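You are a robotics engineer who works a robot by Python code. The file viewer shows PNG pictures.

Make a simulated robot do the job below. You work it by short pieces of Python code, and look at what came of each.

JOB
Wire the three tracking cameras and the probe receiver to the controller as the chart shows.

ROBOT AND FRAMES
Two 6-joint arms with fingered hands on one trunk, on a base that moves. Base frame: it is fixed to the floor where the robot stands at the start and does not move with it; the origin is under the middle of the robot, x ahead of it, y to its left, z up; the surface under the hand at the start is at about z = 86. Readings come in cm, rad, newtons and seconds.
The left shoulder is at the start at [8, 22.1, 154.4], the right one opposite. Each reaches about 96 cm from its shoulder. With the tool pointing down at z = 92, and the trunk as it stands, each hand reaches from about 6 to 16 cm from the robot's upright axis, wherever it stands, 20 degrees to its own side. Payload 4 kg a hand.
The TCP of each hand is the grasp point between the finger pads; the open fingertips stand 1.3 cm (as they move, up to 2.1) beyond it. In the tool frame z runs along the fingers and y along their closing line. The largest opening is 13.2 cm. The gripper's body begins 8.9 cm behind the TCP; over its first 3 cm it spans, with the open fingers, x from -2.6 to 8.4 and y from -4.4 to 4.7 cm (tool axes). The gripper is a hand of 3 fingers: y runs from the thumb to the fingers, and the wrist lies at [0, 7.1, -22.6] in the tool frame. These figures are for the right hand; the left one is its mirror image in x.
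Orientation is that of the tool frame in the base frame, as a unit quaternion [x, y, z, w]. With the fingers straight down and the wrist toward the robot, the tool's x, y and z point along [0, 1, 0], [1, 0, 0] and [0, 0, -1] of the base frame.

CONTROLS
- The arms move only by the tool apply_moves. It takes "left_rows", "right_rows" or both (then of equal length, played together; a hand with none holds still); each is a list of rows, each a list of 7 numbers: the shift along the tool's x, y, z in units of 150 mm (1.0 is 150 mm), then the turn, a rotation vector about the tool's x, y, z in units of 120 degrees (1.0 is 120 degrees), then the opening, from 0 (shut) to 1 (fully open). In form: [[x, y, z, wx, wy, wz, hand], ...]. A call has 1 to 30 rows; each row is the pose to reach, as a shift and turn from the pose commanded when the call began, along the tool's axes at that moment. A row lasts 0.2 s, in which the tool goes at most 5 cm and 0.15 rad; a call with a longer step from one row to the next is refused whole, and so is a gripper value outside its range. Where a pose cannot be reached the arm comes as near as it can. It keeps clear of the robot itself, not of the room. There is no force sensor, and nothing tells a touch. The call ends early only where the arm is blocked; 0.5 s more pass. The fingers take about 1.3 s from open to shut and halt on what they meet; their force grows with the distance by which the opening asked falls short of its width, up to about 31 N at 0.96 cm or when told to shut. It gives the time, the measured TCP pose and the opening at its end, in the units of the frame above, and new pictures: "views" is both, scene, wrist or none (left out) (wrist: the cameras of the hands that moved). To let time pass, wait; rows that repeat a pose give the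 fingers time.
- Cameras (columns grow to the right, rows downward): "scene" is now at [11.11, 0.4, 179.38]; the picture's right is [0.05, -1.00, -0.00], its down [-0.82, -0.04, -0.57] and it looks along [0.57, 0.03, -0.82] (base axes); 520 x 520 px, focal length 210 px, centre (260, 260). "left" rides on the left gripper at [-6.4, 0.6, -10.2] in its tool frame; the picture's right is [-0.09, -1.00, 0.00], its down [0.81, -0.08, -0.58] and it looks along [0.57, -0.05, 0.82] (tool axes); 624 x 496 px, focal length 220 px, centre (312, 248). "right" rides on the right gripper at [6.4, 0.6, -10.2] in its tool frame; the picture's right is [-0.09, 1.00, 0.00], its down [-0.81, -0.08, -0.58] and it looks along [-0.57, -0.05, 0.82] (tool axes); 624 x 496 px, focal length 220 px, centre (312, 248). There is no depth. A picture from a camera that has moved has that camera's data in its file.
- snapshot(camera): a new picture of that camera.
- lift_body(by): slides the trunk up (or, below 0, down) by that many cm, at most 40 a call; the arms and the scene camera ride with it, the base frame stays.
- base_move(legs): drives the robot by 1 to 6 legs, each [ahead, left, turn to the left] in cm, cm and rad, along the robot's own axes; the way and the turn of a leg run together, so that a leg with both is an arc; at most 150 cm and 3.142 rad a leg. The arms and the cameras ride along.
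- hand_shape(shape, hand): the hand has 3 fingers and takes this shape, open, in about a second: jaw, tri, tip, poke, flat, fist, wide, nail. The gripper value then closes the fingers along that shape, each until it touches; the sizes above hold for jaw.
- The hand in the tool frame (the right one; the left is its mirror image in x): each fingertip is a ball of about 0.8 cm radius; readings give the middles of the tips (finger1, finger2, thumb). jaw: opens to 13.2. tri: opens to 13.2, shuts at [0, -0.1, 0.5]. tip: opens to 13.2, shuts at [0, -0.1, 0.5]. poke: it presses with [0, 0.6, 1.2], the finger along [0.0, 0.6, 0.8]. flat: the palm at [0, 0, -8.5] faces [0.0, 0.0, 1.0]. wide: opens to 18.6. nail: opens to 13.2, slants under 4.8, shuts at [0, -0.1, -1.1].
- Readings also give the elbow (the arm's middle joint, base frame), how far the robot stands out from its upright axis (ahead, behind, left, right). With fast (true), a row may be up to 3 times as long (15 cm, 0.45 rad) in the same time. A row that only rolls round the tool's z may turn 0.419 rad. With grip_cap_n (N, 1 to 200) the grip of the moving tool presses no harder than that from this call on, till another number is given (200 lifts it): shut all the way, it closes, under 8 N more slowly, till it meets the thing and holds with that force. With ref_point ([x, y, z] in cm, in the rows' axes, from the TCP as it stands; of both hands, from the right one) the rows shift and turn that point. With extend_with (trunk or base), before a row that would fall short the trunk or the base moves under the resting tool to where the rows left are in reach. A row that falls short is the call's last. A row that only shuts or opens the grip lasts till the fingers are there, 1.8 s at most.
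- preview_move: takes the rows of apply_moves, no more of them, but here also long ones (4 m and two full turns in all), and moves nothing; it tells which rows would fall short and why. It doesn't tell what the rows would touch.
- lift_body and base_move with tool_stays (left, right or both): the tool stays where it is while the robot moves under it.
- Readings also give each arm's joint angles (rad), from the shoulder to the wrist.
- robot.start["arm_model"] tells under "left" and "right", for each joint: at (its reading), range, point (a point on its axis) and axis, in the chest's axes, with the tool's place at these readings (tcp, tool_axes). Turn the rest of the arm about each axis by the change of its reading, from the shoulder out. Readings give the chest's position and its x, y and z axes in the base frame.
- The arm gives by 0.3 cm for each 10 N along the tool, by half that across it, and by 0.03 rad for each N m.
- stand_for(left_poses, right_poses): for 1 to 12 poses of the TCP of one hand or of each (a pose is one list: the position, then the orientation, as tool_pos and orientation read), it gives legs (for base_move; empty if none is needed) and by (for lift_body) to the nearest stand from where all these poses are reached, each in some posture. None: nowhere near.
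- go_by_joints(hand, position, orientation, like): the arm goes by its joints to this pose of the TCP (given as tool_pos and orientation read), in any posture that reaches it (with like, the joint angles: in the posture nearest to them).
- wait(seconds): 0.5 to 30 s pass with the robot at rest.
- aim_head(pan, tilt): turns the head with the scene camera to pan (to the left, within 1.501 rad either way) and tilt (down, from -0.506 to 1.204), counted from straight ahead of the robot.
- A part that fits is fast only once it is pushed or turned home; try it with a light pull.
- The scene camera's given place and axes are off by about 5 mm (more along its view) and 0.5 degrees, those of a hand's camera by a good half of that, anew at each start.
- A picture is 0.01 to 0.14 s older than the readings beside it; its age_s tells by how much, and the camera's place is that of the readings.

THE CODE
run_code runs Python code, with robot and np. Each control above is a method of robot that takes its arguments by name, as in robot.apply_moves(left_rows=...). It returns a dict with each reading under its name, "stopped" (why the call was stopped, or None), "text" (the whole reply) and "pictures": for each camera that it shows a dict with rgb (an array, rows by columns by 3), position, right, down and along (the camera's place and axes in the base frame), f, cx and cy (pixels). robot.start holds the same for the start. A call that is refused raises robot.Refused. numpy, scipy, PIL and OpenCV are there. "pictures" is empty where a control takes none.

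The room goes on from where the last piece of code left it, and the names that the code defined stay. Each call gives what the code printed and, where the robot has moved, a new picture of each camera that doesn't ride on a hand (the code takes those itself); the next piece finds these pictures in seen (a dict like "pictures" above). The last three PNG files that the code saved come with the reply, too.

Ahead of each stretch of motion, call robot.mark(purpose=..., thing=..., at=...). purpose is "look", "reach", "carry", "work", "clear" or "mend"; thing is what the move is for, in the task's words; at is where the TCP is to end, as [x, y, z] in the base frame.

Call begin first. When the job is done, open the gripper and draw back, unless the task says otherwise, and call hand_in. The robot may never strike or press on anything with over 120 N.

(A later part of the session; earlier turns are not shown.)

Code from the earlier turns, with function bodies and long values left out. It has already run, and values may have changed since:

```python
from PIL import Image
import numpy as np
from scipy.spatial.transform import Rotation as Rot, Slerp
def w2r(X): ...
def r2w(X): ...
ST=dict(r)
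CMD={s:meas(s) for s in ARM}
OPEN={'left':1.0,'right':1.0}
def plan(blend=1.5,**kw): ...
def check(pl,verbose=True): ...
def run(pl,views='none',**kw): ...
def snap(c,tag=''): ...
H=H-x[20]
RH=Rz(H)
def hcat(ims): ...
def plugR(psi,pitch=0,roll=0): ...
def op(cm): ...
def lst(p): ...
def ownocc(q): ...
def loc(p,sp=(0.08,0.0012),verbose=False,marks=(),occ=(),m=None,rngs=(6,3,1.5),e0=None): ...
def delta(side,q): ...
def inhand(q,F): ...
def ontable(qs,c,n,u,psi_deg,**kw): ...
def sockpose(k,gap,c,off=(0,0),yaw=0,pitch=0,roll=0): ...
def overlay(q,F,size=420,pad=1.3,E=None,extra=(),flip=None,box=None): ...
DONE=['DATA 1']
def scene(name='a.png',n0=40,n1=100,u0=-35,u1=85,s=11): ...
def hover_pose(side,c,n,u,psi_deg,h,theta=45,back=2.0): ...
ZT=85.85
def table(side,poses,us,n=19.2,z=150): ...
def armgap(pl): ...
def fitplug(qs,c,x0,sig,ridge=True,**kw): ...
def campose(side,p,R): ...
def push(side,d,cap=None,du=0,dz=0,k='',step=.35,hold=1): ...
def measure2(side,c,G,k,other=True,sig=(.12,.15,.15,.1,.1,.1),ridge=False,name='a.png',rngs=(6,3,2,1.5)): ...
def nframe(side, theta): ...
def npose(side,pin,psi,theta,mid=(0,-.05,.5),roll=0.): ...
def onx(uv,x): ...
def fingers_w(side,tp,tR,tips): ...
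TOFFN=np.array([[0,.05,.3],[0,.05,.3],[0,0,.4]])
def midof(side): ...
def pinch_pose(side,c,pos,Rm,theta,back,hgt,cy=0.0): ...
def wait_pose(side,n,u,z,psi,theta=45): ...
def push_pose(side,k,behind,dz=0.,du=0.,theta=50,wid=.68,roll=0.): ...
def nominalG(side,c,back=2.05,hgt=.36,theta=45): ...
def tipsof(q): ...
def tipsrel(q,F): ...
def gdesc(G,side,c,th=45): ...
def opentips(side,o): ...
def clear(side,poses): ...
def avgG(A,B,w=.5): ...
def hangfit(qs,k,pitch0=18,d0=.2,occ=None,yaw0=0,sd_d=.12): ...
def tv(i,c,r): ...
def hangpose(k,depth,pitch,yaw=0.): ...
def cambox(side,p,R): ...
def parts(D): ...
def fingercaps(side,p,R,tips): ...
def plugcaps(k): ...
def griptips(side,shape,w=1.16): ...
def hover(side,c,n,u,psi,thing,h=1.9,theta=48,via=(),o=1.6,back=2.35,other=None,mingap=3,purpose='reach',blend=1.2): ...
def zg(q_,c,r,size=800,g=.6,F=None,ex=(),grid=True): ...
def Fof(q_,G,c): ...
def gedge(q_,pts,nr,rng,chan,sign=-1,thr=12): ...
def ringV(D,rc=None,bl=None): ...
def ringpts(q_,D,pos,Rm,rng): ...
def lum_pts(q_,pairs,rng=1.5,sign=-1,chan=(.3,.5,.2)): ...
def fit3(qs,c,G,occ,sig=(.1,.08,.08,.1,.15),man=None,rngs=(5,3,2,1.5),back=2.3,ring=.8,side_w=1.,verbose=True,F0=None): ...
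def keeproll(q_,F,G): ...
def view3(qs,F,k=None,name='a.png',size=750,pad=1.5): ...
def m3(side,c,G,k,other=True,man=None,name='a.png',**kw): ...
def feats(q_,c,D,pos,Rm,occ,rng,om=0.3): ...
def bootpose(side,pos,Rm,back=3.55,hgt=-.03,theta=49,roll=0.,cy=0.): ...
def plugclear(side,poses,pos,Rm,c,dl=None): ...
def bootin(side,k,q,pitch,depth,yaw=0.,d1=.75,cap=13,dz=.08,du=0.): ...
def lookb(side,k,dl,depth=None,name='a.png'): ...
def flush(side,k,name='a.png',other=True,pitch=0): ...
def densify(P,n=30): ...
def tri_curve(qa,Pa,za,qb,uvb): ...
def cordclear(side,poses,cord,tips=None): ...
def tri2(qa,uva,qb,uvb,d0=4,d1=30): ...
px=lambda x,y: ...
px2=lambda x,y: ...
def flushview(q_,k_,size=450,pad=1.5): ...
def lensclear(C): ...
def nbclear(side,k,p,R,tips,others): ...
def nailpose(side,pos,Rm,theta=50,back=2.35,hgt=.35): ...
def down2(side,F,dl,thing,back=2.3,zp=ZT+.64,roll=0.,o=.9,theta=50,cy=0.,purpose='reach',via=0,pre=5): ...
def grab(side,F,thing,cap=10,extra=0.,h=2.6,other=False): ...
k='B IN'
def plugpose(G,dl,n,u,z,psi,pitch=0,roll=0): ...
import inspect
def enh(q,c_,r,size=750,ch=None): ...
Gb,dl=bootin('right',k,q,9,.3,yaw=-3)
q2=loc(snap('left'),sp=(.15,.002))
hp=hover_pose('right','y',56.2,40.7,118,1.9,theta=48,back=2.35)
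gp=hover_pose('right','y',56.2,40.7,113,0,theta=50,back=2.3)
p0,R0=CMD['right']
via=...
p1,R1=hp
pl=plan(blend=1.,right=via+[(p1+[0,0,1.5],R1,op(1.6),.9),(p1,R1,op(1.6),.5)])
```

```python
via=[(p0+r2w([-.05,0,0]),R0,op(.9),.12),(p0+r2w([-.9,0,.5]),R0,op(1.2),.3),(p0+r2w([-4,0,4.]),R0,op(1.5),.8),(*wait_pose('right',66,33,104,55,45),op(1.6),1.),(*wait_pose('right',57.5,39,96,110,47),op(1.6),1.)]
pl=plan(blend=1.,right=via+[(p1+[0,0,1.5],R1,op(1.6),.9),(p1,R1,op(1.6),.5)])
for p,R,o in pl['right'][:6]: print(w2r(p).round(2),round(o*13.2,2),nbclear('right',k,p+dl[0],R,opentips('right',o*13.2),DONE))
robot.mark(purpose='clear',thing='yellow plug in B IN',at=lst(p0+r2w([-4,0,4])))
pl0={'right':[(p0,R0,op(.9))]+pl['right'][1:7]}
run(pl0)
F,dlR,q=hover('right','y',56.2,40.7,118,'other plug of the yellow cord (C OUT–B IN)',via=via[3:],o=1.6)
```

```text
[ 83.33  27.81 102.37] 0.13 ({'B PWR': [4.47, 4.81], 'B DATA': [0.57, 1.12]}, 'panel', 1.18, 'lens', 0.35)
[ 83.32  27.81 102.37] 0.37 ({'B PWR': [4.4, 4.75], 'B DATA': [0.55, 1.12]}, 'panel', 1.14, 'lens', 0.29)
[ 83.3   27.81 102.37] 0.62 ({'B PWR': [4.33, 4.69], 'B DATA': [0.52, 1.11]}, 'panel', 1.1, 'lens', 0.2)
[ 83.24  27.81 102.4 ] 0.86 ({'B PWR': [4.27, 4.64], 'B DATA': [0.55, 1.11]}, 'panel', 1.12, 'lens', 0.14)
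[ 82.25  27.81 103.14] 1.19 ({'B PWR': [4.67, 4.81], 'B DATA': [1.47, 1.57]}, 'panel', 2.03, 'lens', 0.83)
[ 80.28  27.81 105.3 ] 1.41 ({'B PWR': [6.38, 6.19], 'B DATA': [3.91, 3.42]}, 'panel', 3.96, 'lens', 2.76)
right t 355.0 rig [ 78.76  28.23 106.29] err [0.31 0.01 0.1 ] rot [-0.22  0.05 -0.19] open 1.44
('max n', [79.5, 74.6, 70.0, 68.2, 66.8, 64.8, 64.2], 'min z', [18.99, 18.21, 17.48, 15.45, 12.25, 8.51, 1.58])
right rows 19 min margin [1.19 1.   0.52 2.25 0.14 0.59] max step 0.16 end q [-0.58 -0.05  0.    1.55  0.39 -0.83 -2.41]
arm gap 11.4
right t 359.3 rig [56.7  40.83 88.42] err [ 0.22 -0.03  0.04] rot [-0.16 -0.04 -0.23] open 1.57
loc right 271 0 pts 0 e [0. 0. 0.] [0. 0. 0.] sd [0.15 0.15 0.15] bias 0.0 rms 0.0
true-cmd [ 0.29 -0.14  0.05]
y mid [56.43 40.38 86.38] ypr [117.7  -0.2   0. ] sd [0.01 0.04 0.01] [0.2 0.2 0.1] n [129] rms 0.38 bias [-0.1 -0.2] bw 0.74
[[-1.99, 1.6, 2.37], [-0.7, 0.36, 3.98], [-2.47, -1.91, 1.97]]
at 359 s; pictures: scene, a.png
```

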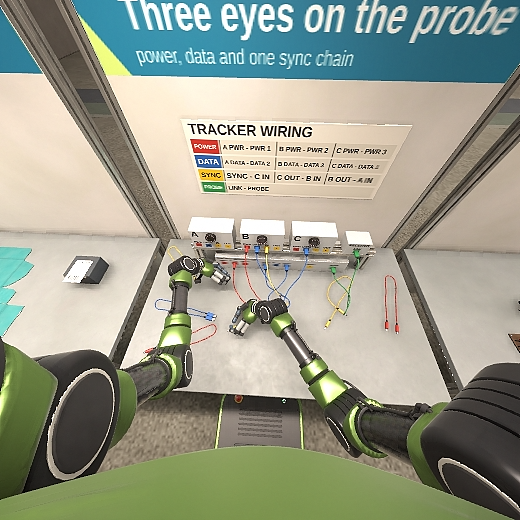

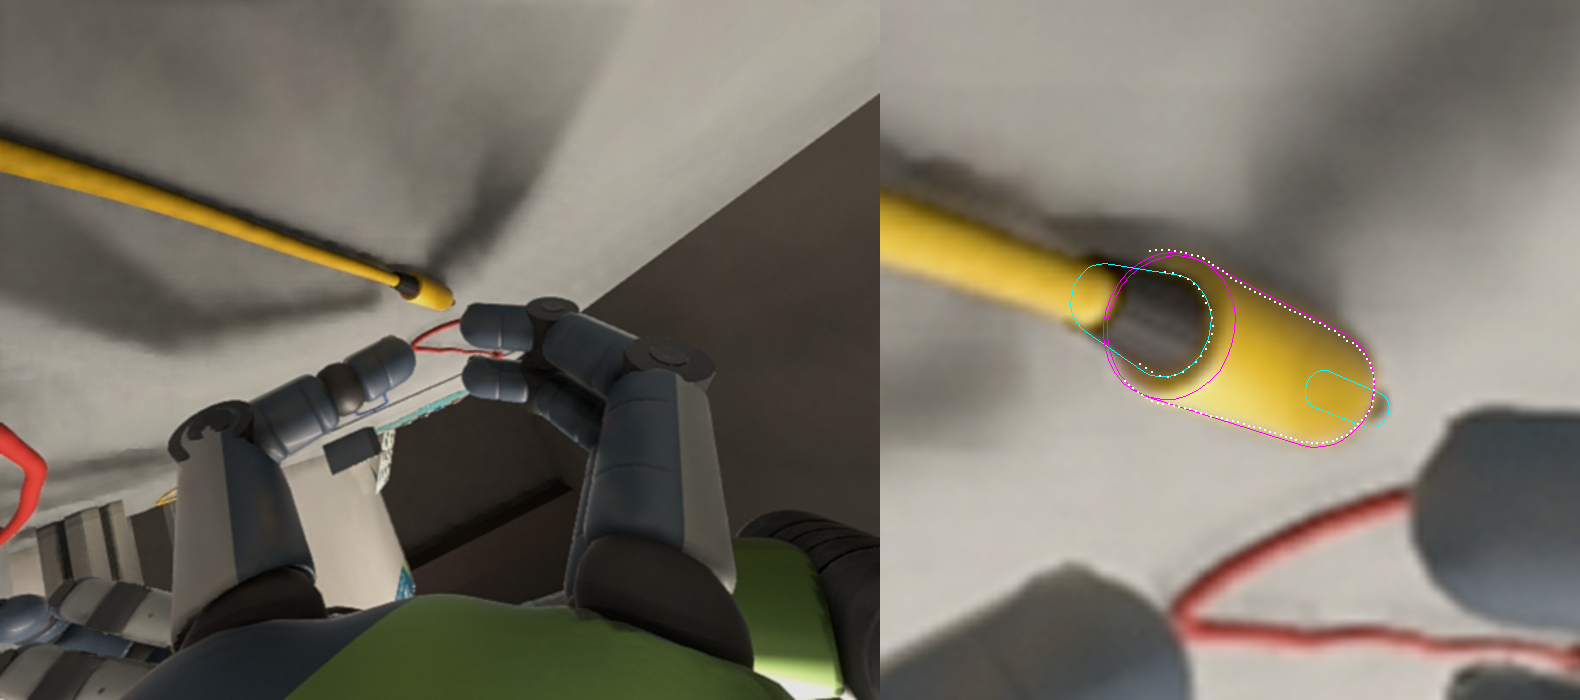

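```python
TP=np.array([[1.19,1.17,-.98],[-1.16,.16,-1.15],[0,-.8,-1.32]]); TB=np.array([[1.18,.7,-1.1],[-1.24,.2,-1.27],[-.04,-.64,-1.26]])
nb=['C DATA','C OUT']
for th in (50,60,70):
  for ro in (-10,0,10,20):
    a=pinch_pose('right','y',*sockpose('C IN',-.35,'y',roll=np.radians(ro)),th,2.3,.1)
    bp=bootpose('right',*sockpose('C IN',-.3,'y'),roll=ro,theta=th); sp=bootpose('right',*sockpose('C IN',-1.36,'y'),back=3.5,roll=ro,theta=th)
    f=lambda r:[min(v) for v in r[0].values()]+[r[2],r[4]]
    print(th,ro,'body',f(nbclear('right','C IN',*a,TP,nb)),'open',f(nbclear('right','C IN',*a,opentips('right',1.2),nb)),'grip',f(nbclear('right','C IN',*bp,opentips('right',.95),nb)),'seated',f(nbclear('right','C IN',*sp,TB,nb)))
```

```text
50 -10 body [-0.68, 0.87, 1.2, 0.57] open [-0.79, 0.33, 0.67, 0.11] grip [-0.02, 0.57, 1.89, 0.94] seated [-0.17, 0.82, 1.37, 0.64]
50 0 body [-0.17, 0.35, 1.2, 0.47] open [-0.2, -0.17, 0.67, -0.27] grip [0.49, 0.19, 1.89, 0.79] seated [0.23, 0.35, 1.37, 0.6]
50 10 body [0.4, -0.18, 1.2, 0.47] open [0.39, -0.71, 0.67, -0.46] grip [0.98, -0.2, 1.89, 0.75] seated [0.71, -0.15, 1.37, 0.65]
50 20 body [0.92, -0.73, 1.2, 0.58] open [0.92, -1.15, 0.67, -0.48] grip [1.43, -0.59, 1.89, 0.79] seated [1.19, -0.61, 1.37, 0.82]
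60 -10 body [-0.58, 0.47, 1.66, 0.83] open [-0.66, -0.01, 1.21, 0.32] grip [0.05, 0.24, 2.45, 1.36] seated [-0.06, 0.38, 1.87, 0.95]
60 0 body [-0.09, -0.04, 1.66, 0.75] open [-0.1, -0.56, 1.21, 0.07] grip [0.64, -0.17, 2.45, 1.28] seated [0.33, -0.08, 1.87, 0.93]
60 10 body [0.47, -0.57, 1.66, 0.78] open [0.47, -1.06, 1.21, 0.01] grip [1.15, -0.56, 2.45, 1.26] seated [0.79, -0.54, 1.87, 1.01]
60 20 body [0.97, -1.05, 1.66, 0.9] open [0.97, -1.06, 1.21, 0.01] grip [1.56, -0.87, 2.45, 1.29] seated [1.25, -0.9, 1.87, 1.18]
70 -10 body [-0.46, -0.02, 1.99, 1.2] open [-0.53, -0.49, 1.63, 0.74] grip [0.07, -0.23, 2.96, 1.9] seated [0.06, -0.16, 2.3, 1.38]
70 0 body [-0.0, -0.54, 1.99, 1.14] open [-0.01, -1.04, 1.63, 0.6] grip [0.67, -0.66, 2.96, 1.85] seated [0.42, -0.61, 2.3, 1.37]
70 10 body [0.53, -1.01, 1.99, 1.17] open [0.52, -1.12, 1.63, 0.58] grip [1.25, -1.01, 2.96, 1.84] seated [0.86, -0.96, 2.3, 1.43]
70 20 body [1.01, -1.11, 1.99, 1.27] open [1.01, -1.09, 1.63, 0.58] grip [1.66, -1.08, 2.96, 1.86] seated [1.29, -0.58, 2.3, 1.58]
at 359 s; pictures: none, as the robot has not moved
```

```python
k='C OUT'
q,F1=down2('right',F,dlR,'other plug of the yellow cord (C OUT–B IN)',back=2.3,zp=ZT+.62,o=.85,theta=50,pre=7)
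```

```text
right t 361.2 rig [56.69 40.79 86.6 ] err [0.17 0.07 0.27] rot [-0.01 -0.03  0.15] open 0.8
y mid [56.29 40.3  86.38] ypr [114.   -0.1  -0. ] sd [0.02 0.08 0.01] [1.  0.3 0.1] n [73] rms 0.34 bias [-0.1   0.54] bw 0.76
tips [[1.18, 1.28, -1.11], [-1.21, 1.21, -1.16], [0.03, -1.22, -1.22]] rel plug [[-2.15, 1.31, 0.43], [-0.98, 0.03, 2.08], [-2.54, -1.46, 0.33]] true-cmd [ 0.22 -0.21  0.3 ] was [ 0.29 -0.14  0.05]
at 361 s; pictures: scene, a.png
```

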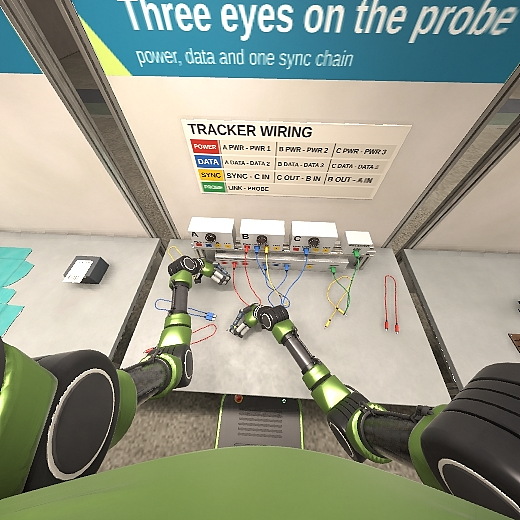

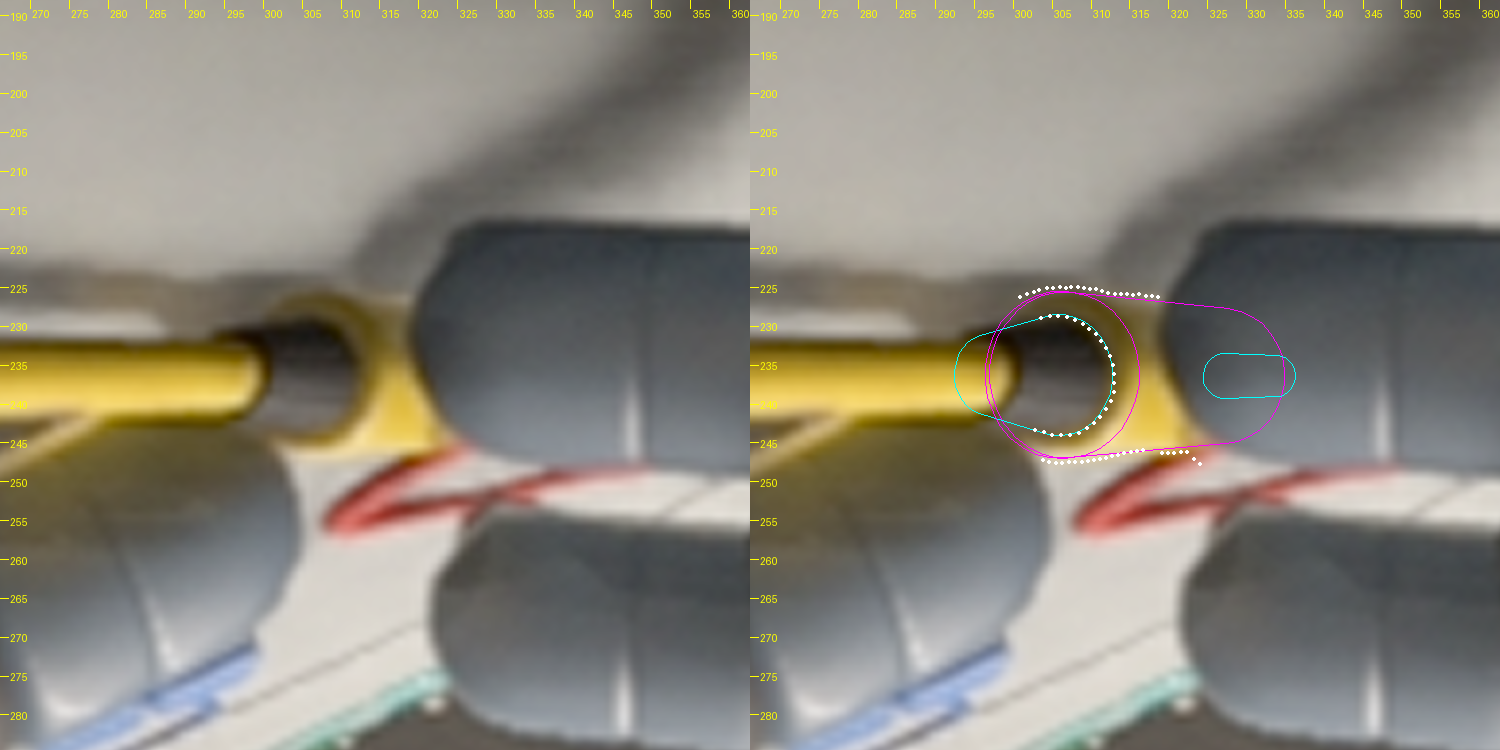

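```python
F,GR,dlR,qs=grab('right',F1,'other plug of the yellow cord (C OUT–B IN)',cap=10)
```

```text
right t 362.1 rig [56.7  40.82 86.6 ] err [0.17 0.09 0.27] rot [ 0.08 -0.05  0.02] open 0.22
y mid [56.43 40.4  86.46] ypr [99.1  0.5 -0. ] sd [0.01 0.09 0.02] [0.6 0.4 0.1] n [45] rms 0.31 bias [-0.1   0.11] bw 0.75
closed [[1.19, 1.23, -1.08], [-1.25, 0.5, -1.33], [-0.05, -0.66, -1.4]] [[-2.51, 1.17, 0.32], [-1.26, -0.42, 1.88], [-2.18, -1.1, 0.62]] [ 2.29 -0.26 -0.46] yaw,pitch,roll [-12.1  -4.7  -1. ]
right t 364.1 rig [56.85 40.67 88.93] err [ 0.32 -0.06 -0.  ] rot [ 0.1  -0.01  0.31] open 0.03
pivot shift [ 0.05 -0.   -0.  ] yaw,pitch [105.3   0.5] tip sd [0.11  0.296 0.216] n [8] rms 0.13
front face from pinch [ 2.31 -0.07 -0.46] yaw,pitch,roll [-6.  -4.8 -0.5] tips rel [[-2.65, 0.62, 0.14], [-1.25, -0.55, 1.71], [-2.21, -0.71, 0.67]]
true-cmd [ 0.46 -0.14  0.03] tips [[1.21, 0.54, -1.21], [-1.19, 0.38, -1.19], [0.02, -0.31, -1.36]]
at 364 s; pictures: scene, a.png
```

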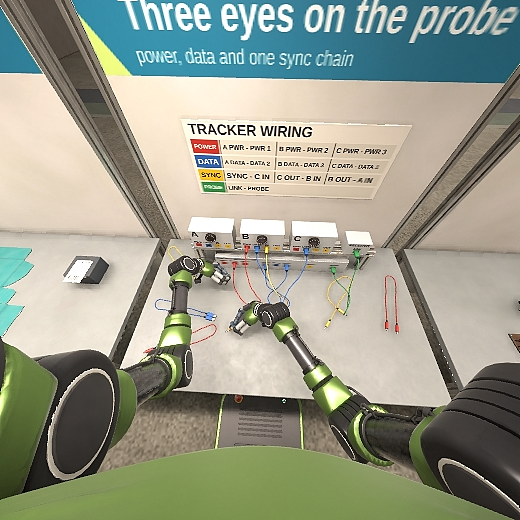

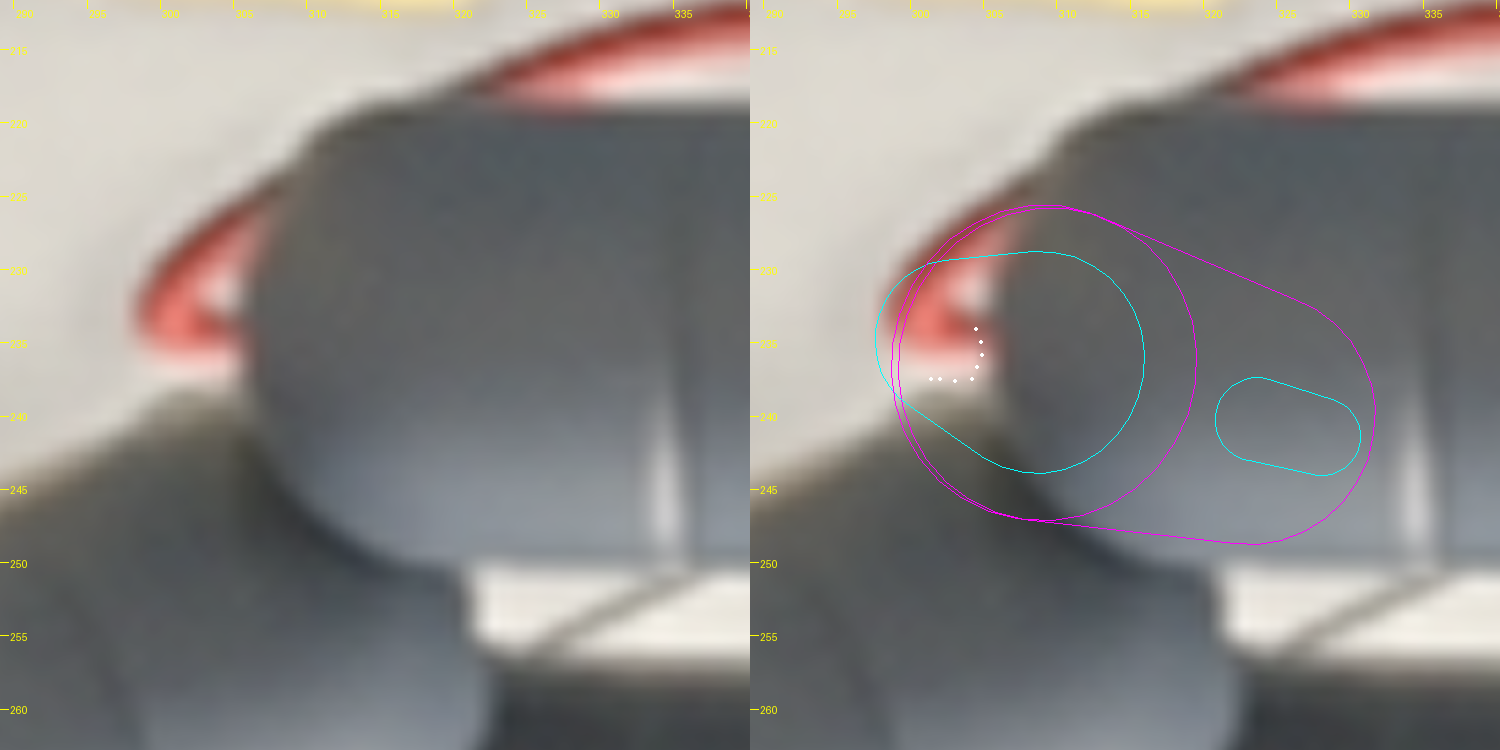

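```python
q=qs[0]; F=ontable([q],'y',56.4,40.4,110,rngs=(14,8,5,3,2,1.5)); print(tipsrel(q,F).round(2).tolist())
hcat([Image.fromarray(q['rgb']).resize((880,700)),overlay(q,F,700,pad=2.2,E=F['E'][0])]).save('a.png')
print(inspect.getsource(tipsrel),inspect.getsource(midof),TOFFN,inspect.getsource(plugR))
for ro in (0,7):
    pin=np.array([0,0,0.]); gp,gR=pinch_pose('right','y',pin,plugR(-np.radians(10)-H,0,-np.radians(ro)),50,0,0,0)
    for T in ([[1.18,1.28,-1.11],[.03,-1.22,-1.22]],[[1.19,1.17,-.98],[0,-.8,-1.32]],[[1.19,1.23,-1.08],[-.05,-.66,-1.4]]):
        print(ro,((np.array(T)+TOFFN[[0,2]])@gR.T+gp).round(2).tolist())
```

```text
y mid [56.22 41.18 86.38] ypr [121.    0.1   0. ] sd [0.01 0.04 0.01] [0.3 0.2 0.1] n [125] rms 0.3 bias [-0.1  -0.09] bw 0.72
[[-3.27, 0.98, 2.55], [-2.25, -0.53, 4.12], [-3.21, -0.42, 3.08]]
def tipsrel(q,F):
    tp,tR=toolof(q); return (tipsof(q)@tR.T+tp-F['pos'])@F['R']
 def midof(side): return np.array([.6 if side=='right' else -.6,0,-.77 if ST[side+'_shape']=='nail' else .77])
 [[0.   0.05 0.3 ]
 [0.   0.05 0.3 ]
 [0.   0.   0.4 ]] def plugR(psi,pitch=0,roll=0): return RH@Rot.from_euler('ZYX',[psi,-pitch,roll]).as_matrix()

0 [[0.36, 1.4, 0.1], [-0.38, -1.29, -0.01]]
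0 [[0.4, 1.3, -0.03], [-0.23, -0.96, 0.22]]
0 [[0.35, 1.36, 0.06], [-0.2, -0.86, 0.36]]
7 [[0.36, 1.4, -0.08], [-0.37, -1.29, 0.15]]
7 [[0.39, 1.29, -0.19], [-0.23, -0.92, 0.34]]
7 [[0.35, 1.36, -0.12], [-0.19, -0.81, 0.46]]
at 364 s; pictures: a.png
```

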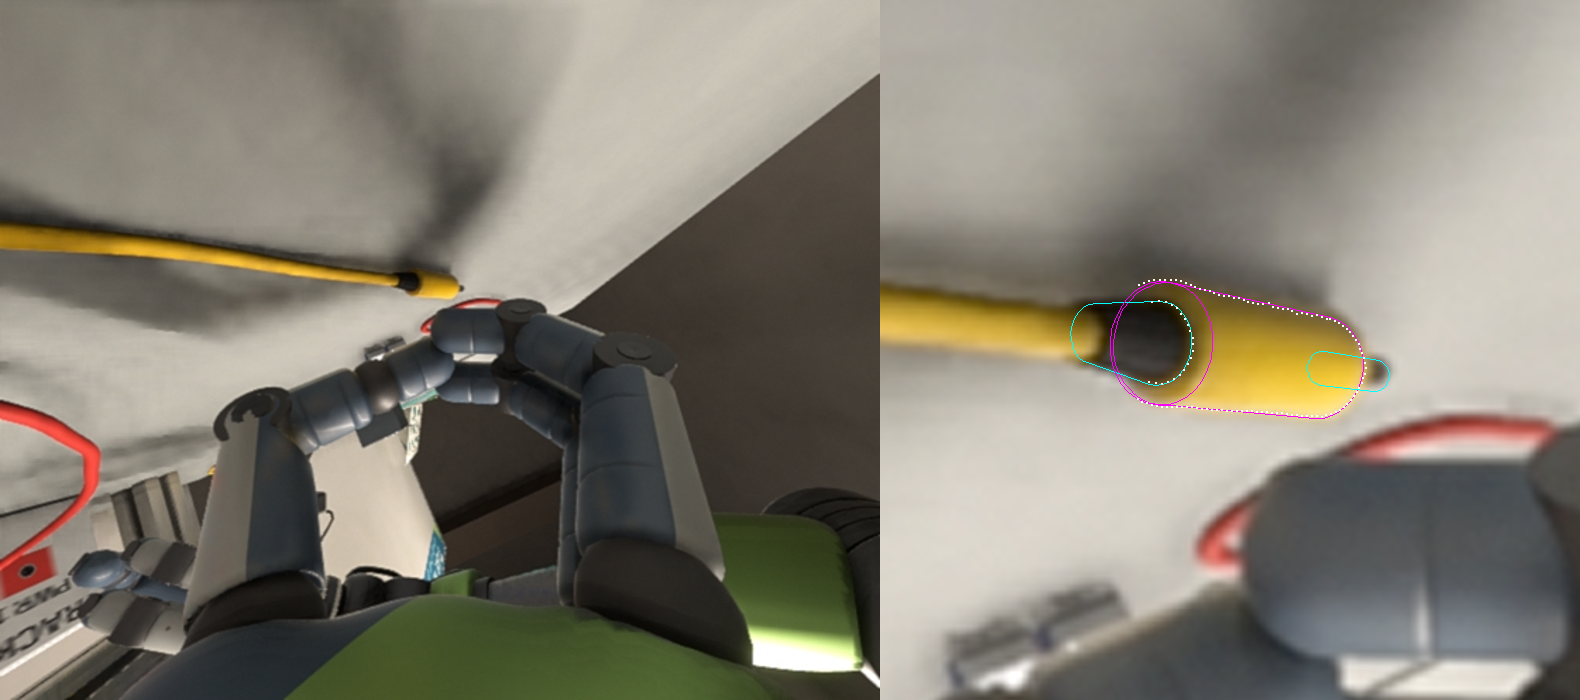

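```python
dlR=delta('right',q); print(w2r(dlR[0]).round(2))
q,F1=down2('right',F,dlR,'other plug of the yellow cord (C OUT–B IN)',back=2.3,zp=ZT+.72,o=.9,theta=50,pre=-6,roll=-6,via=2.,purpose='mend')
```

```text
[ 0.46 -0.14  0.03]
right t 366.4 rig [56.36 41.56 86.6 ] err [0.45 0.06 0.18] rot [ 0.12 -0.12  0.17] open 0.97
y mid [56.2  41.18 86.38] ypr [122.7  -0.1   0. ] sd [0.03 0.06 0.01] [0.6 0.3 0.1] n [79] rms 0.27 bias [-0.1   0.32] bw 0.74
tips [[1.19, 1.27, -1.04], [-1.21, 1.37, -1.08], [0.01, -1.15, -1.35]] rel plug [[-2.31, 1.24, 0.61], [-0.91, 0.09, 2.19], [-2.47, -1.49, 0.4]] true-cmd [ 0.65 -0.06  0.26] was [ 0.46 -0.14  0.03]
at 366 s; pictures: scene, a.png
```

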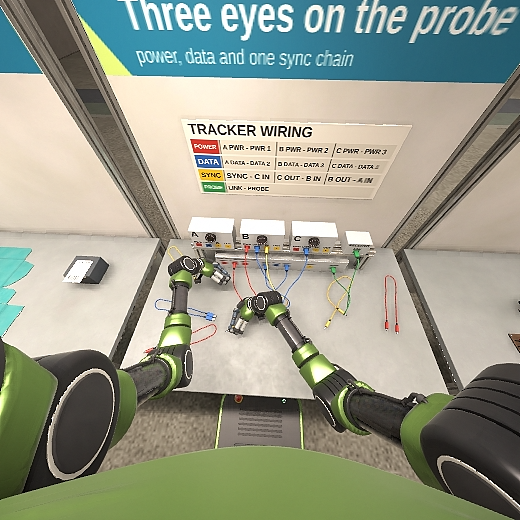

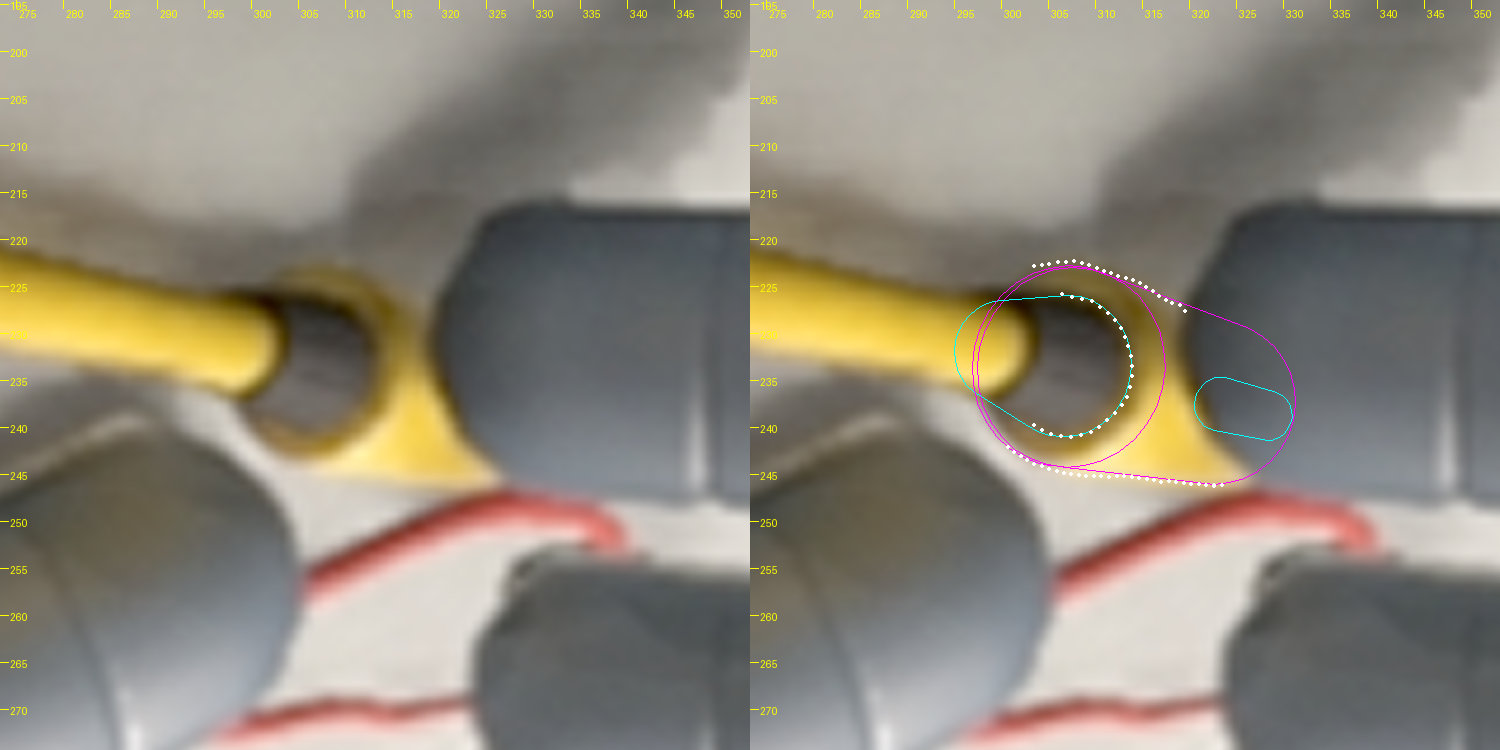

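```python
def closed(side,F,name='a.png'):
    qc=loc(snap(side,'closed'),sp=(.15,.002)); c=F['c']
    Fc=fitplug([qc],c,F['x'],[.12,.12,.03,.1,.03,.001],occ=[ownocc(qc)],sb=.1,rngs=(6,3,2,1.5),ridge=False); G=inhand(qc,Fc)
    print('closed',ST[side+'_fingertips'],tipsrel(qc,Fc).round(2).tolist(),*gdesc(G,side,c)[1:],'true-cmd',w2r(delta(side,qc)[0]).round(2)); view3([qc],Fc,name=name,pad=2.2); return qc,Fc,G
p0,R0=CMD['right']; p1=p0+F1['R'][:,1]*.12+[0,0,-.15]
run({'right':[(p1,R0,OPEN['right']),(p1,R0,0.)]},grip_cap_n=6)
qc,Fc,G=closed('right',F1)
```

```text
right t 367.7 rig [56.32 41.58 86.52] err [0.51 0.14 0.25] rot [-0.01 -0.01  0.07] open 0.27
y mid [56.17 41.06 86.38] ypr [118.8   0.4   0. ] sd [0.03 0.08 0.02] [0.6 0.4 0.1] n [55] rms 0.33 bias [-0.1   0.07] bw 0.73
closed [[1.23, 1.15, -1.11], [-1.22, 0.6, -1.14], [-0.01, -0.81, -1.4]] [[-2.45, 1.2, 0.47], [-1.07, -0.45, 1.77], [-2.27, -1.16, 0.48]] [ 2.27 -0.21 -0.46] yaw,pitch,roll [-8.  -3.5 -6.6] true-cmd [ 0.6  -0.14  0.29]
at 368 s; pictures: scene, a.png
```

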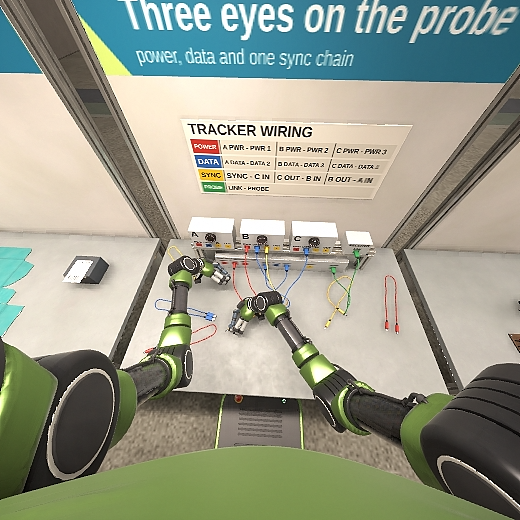

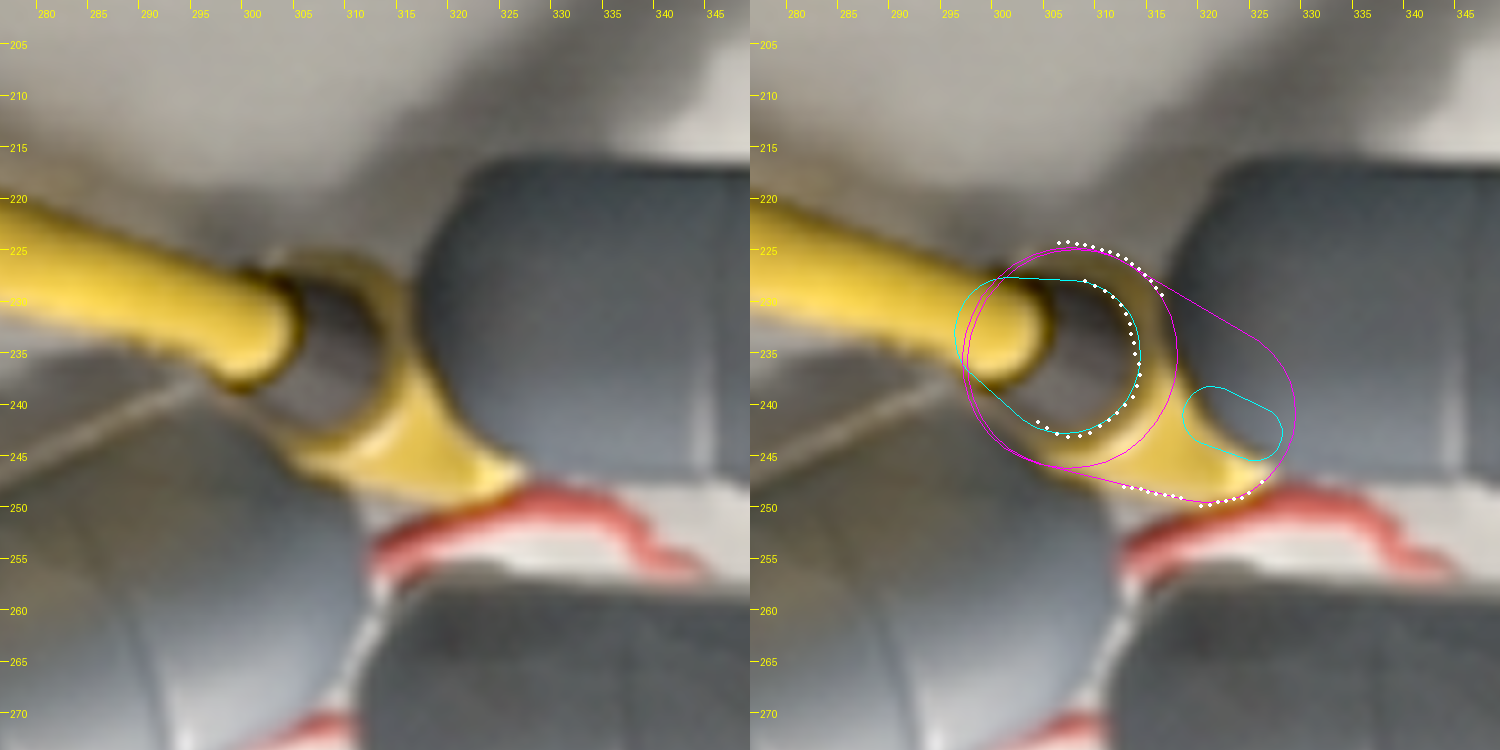

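```python
def about(side,axis,deg,shift=(0,0,0)):
    p0,R0=CMD[side]; c=p0+R0@midof(side); Q=Rot.from_rotvec(np.array(axis)/np.linalg.norm(axis)*np.radians(deg)).as_matrix(); return c+Q@(p0-c)+shift,Q@R0
a1=about('right',Fc['R'][:,1],3,[0,0,-.05]); a2=about('right',Fc['R'][:,1],6,[0,0,-.1])
print('tool z before/after',CMD['right'][1][:,2].round(2),a2[1][:,2].round(2))
assert a2[1][2,2]<CMD['right'][1][2,2]
run({'right':[(*a1,0.),(*a2,0.)]},grip_cap_n=5)
qc,Fc,G=closed('right',Fc)
```

```text
tool z before/after [-0.32  0.69 -0.64] [-0.3   0.63 -0.72]
right t 368.7 rig [56.16 41.4  86.46] err [ 0.35 -0.02  0.39] rot [ 0.33 -0.01  0.07] open 0.28
y mid [56.23 41.01 86.37] ypr [117.6  -0.7   0. ] sd [0.02 0.07 0.02] [0.4 0.4 0.1] n [62] rms 0.33 bias [-0.1   0.03] bw 0.73
closed [[1.23, 1.15, -1.11], [-1.22, 0.6, -1.14], [-0.01, -0.81, -1.4]] [[-2.33, 1.19, 0.41], [-0.81, -0.42, 1.59], [-2.1, -1.17, 0.41]] [ 2.16 -0.21 -0.21] yaw,pitch,roll [-8.6  1.3 -6.5] true-cmd [ 0.59 -0.08  0.33]
at 369 s; pictures: scene, a.png
```

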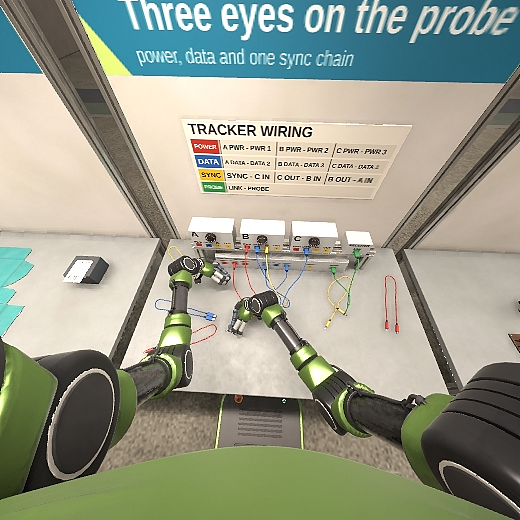

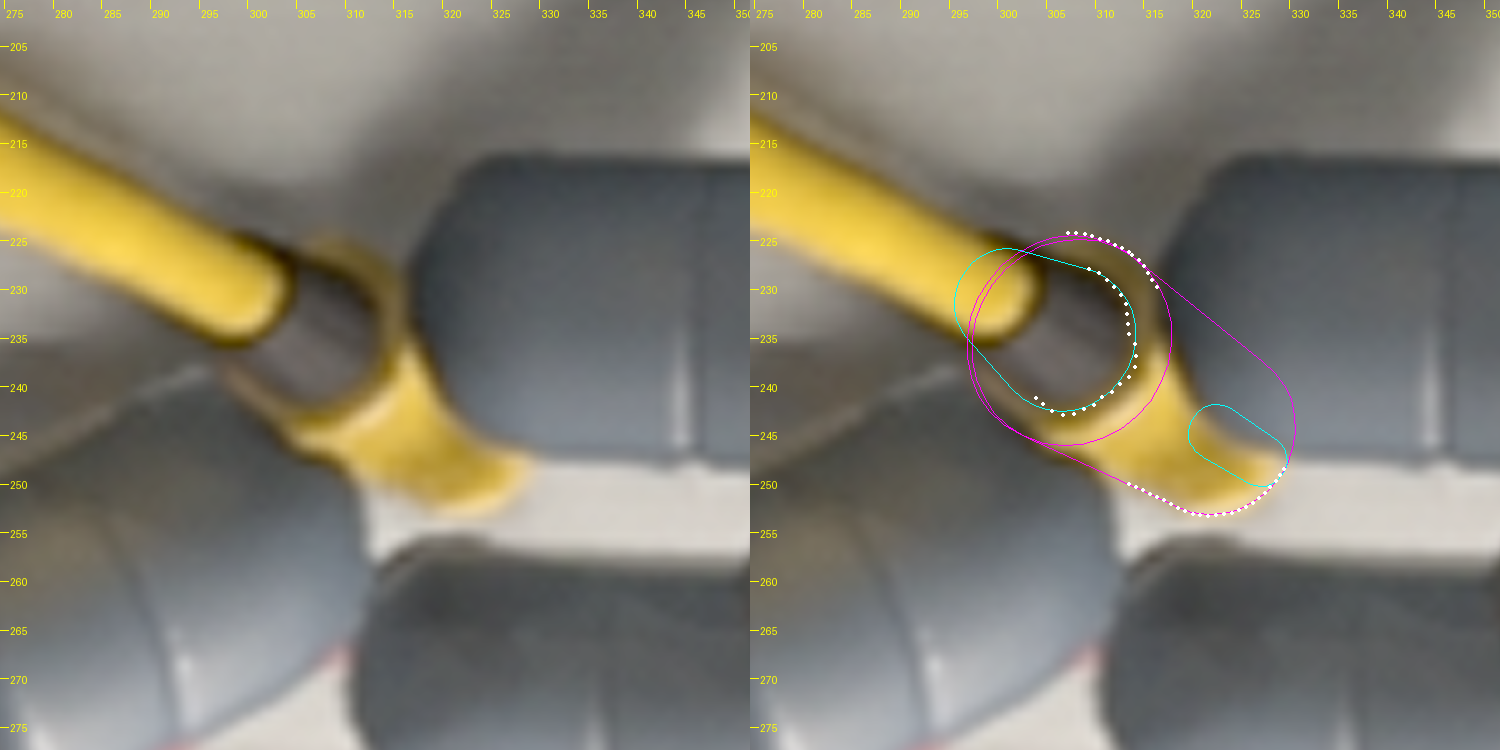

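```python
p1,R0=CMD['right']; robot.mark(purpose='carry',thing='other plug of the yellow cord to C OUT',at=lst(p1+[0,0,2.6]))
run({'right':[(p1+[0,0,z],R0,0.) for z in (0,.15,.35,.7,1.3,2.,2.6)]},grip_cap_n=9)
F,GR,dlR,qs=m3('right','y',G,None,other=False,sig=(.15,.12,.12,.15,.1),rngs=(8,5,3,2,1.5))
```

```text
right t 370.5 rig [56.02 41.39 88.75] err [ 0.21 -0.03  0.08] rot [ 0.14 -0.03  0.03] open 0.02
pivot shift [ 0.03 -0.03 -0.14] yaw,pitch [117.8  -1.7] tip sd [0.028 0.08  0.028] n [65] rms 0.3
front face from pinch [ 2.12 -0.23 -0.38] yaw,pitch,roll [-8.5  0.4 -6.5] tips rel [[-2.28, 1.14, 0.38], [-0.74, -0.43, 1.72], [-1.91, -1.11, 0.41]]
true-cmd [ 0.46 -0.1  -0.08] tips [[1.29, 1.02, -0.99], [-1.25, 0.59, -1.08], [-0.02, -0.79, -1.18]]
at 370 s; pictures: scene, a.png
```

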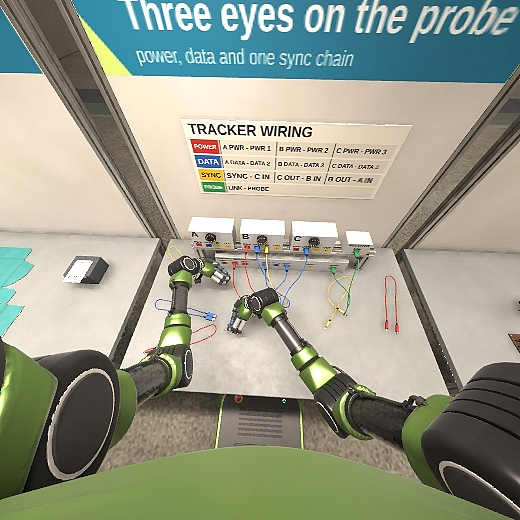

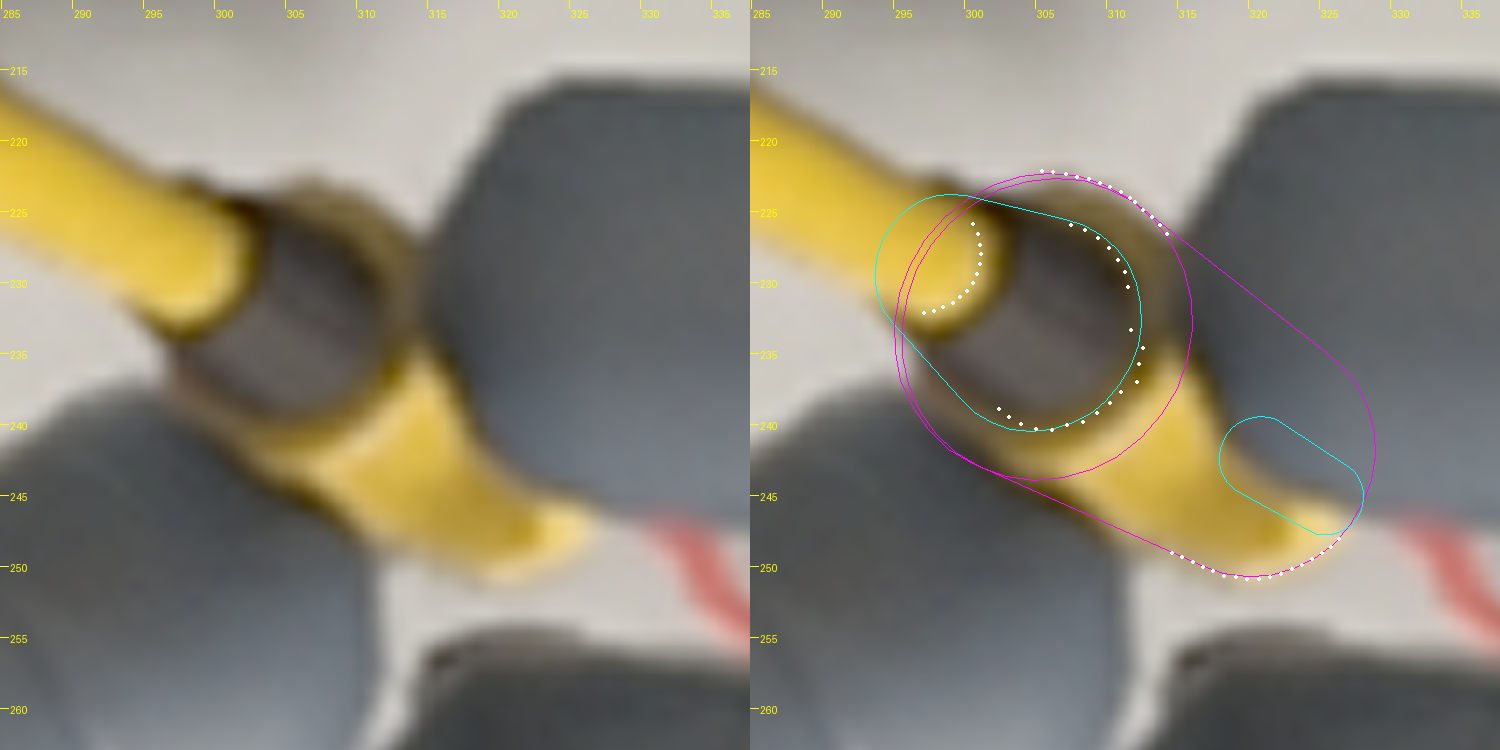

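```python
ps=snap('scene'); qsn=loc(ps,sp=(.1,.001),rngs=(2,1.5)); q2=loc(snap('left'),sp=(.15,.002))
hcat([zg(qsn,(275,285),50,900,g=1),zg(q2,(180,200),80,900,g=1)]).save('a.png')
hcat([flushview(q2,k_,400) for k_ in ('B IN','B DATA','B PWR')]).save('b.png')
```

```text
at 370 s; pictures: a.png, b.png
```

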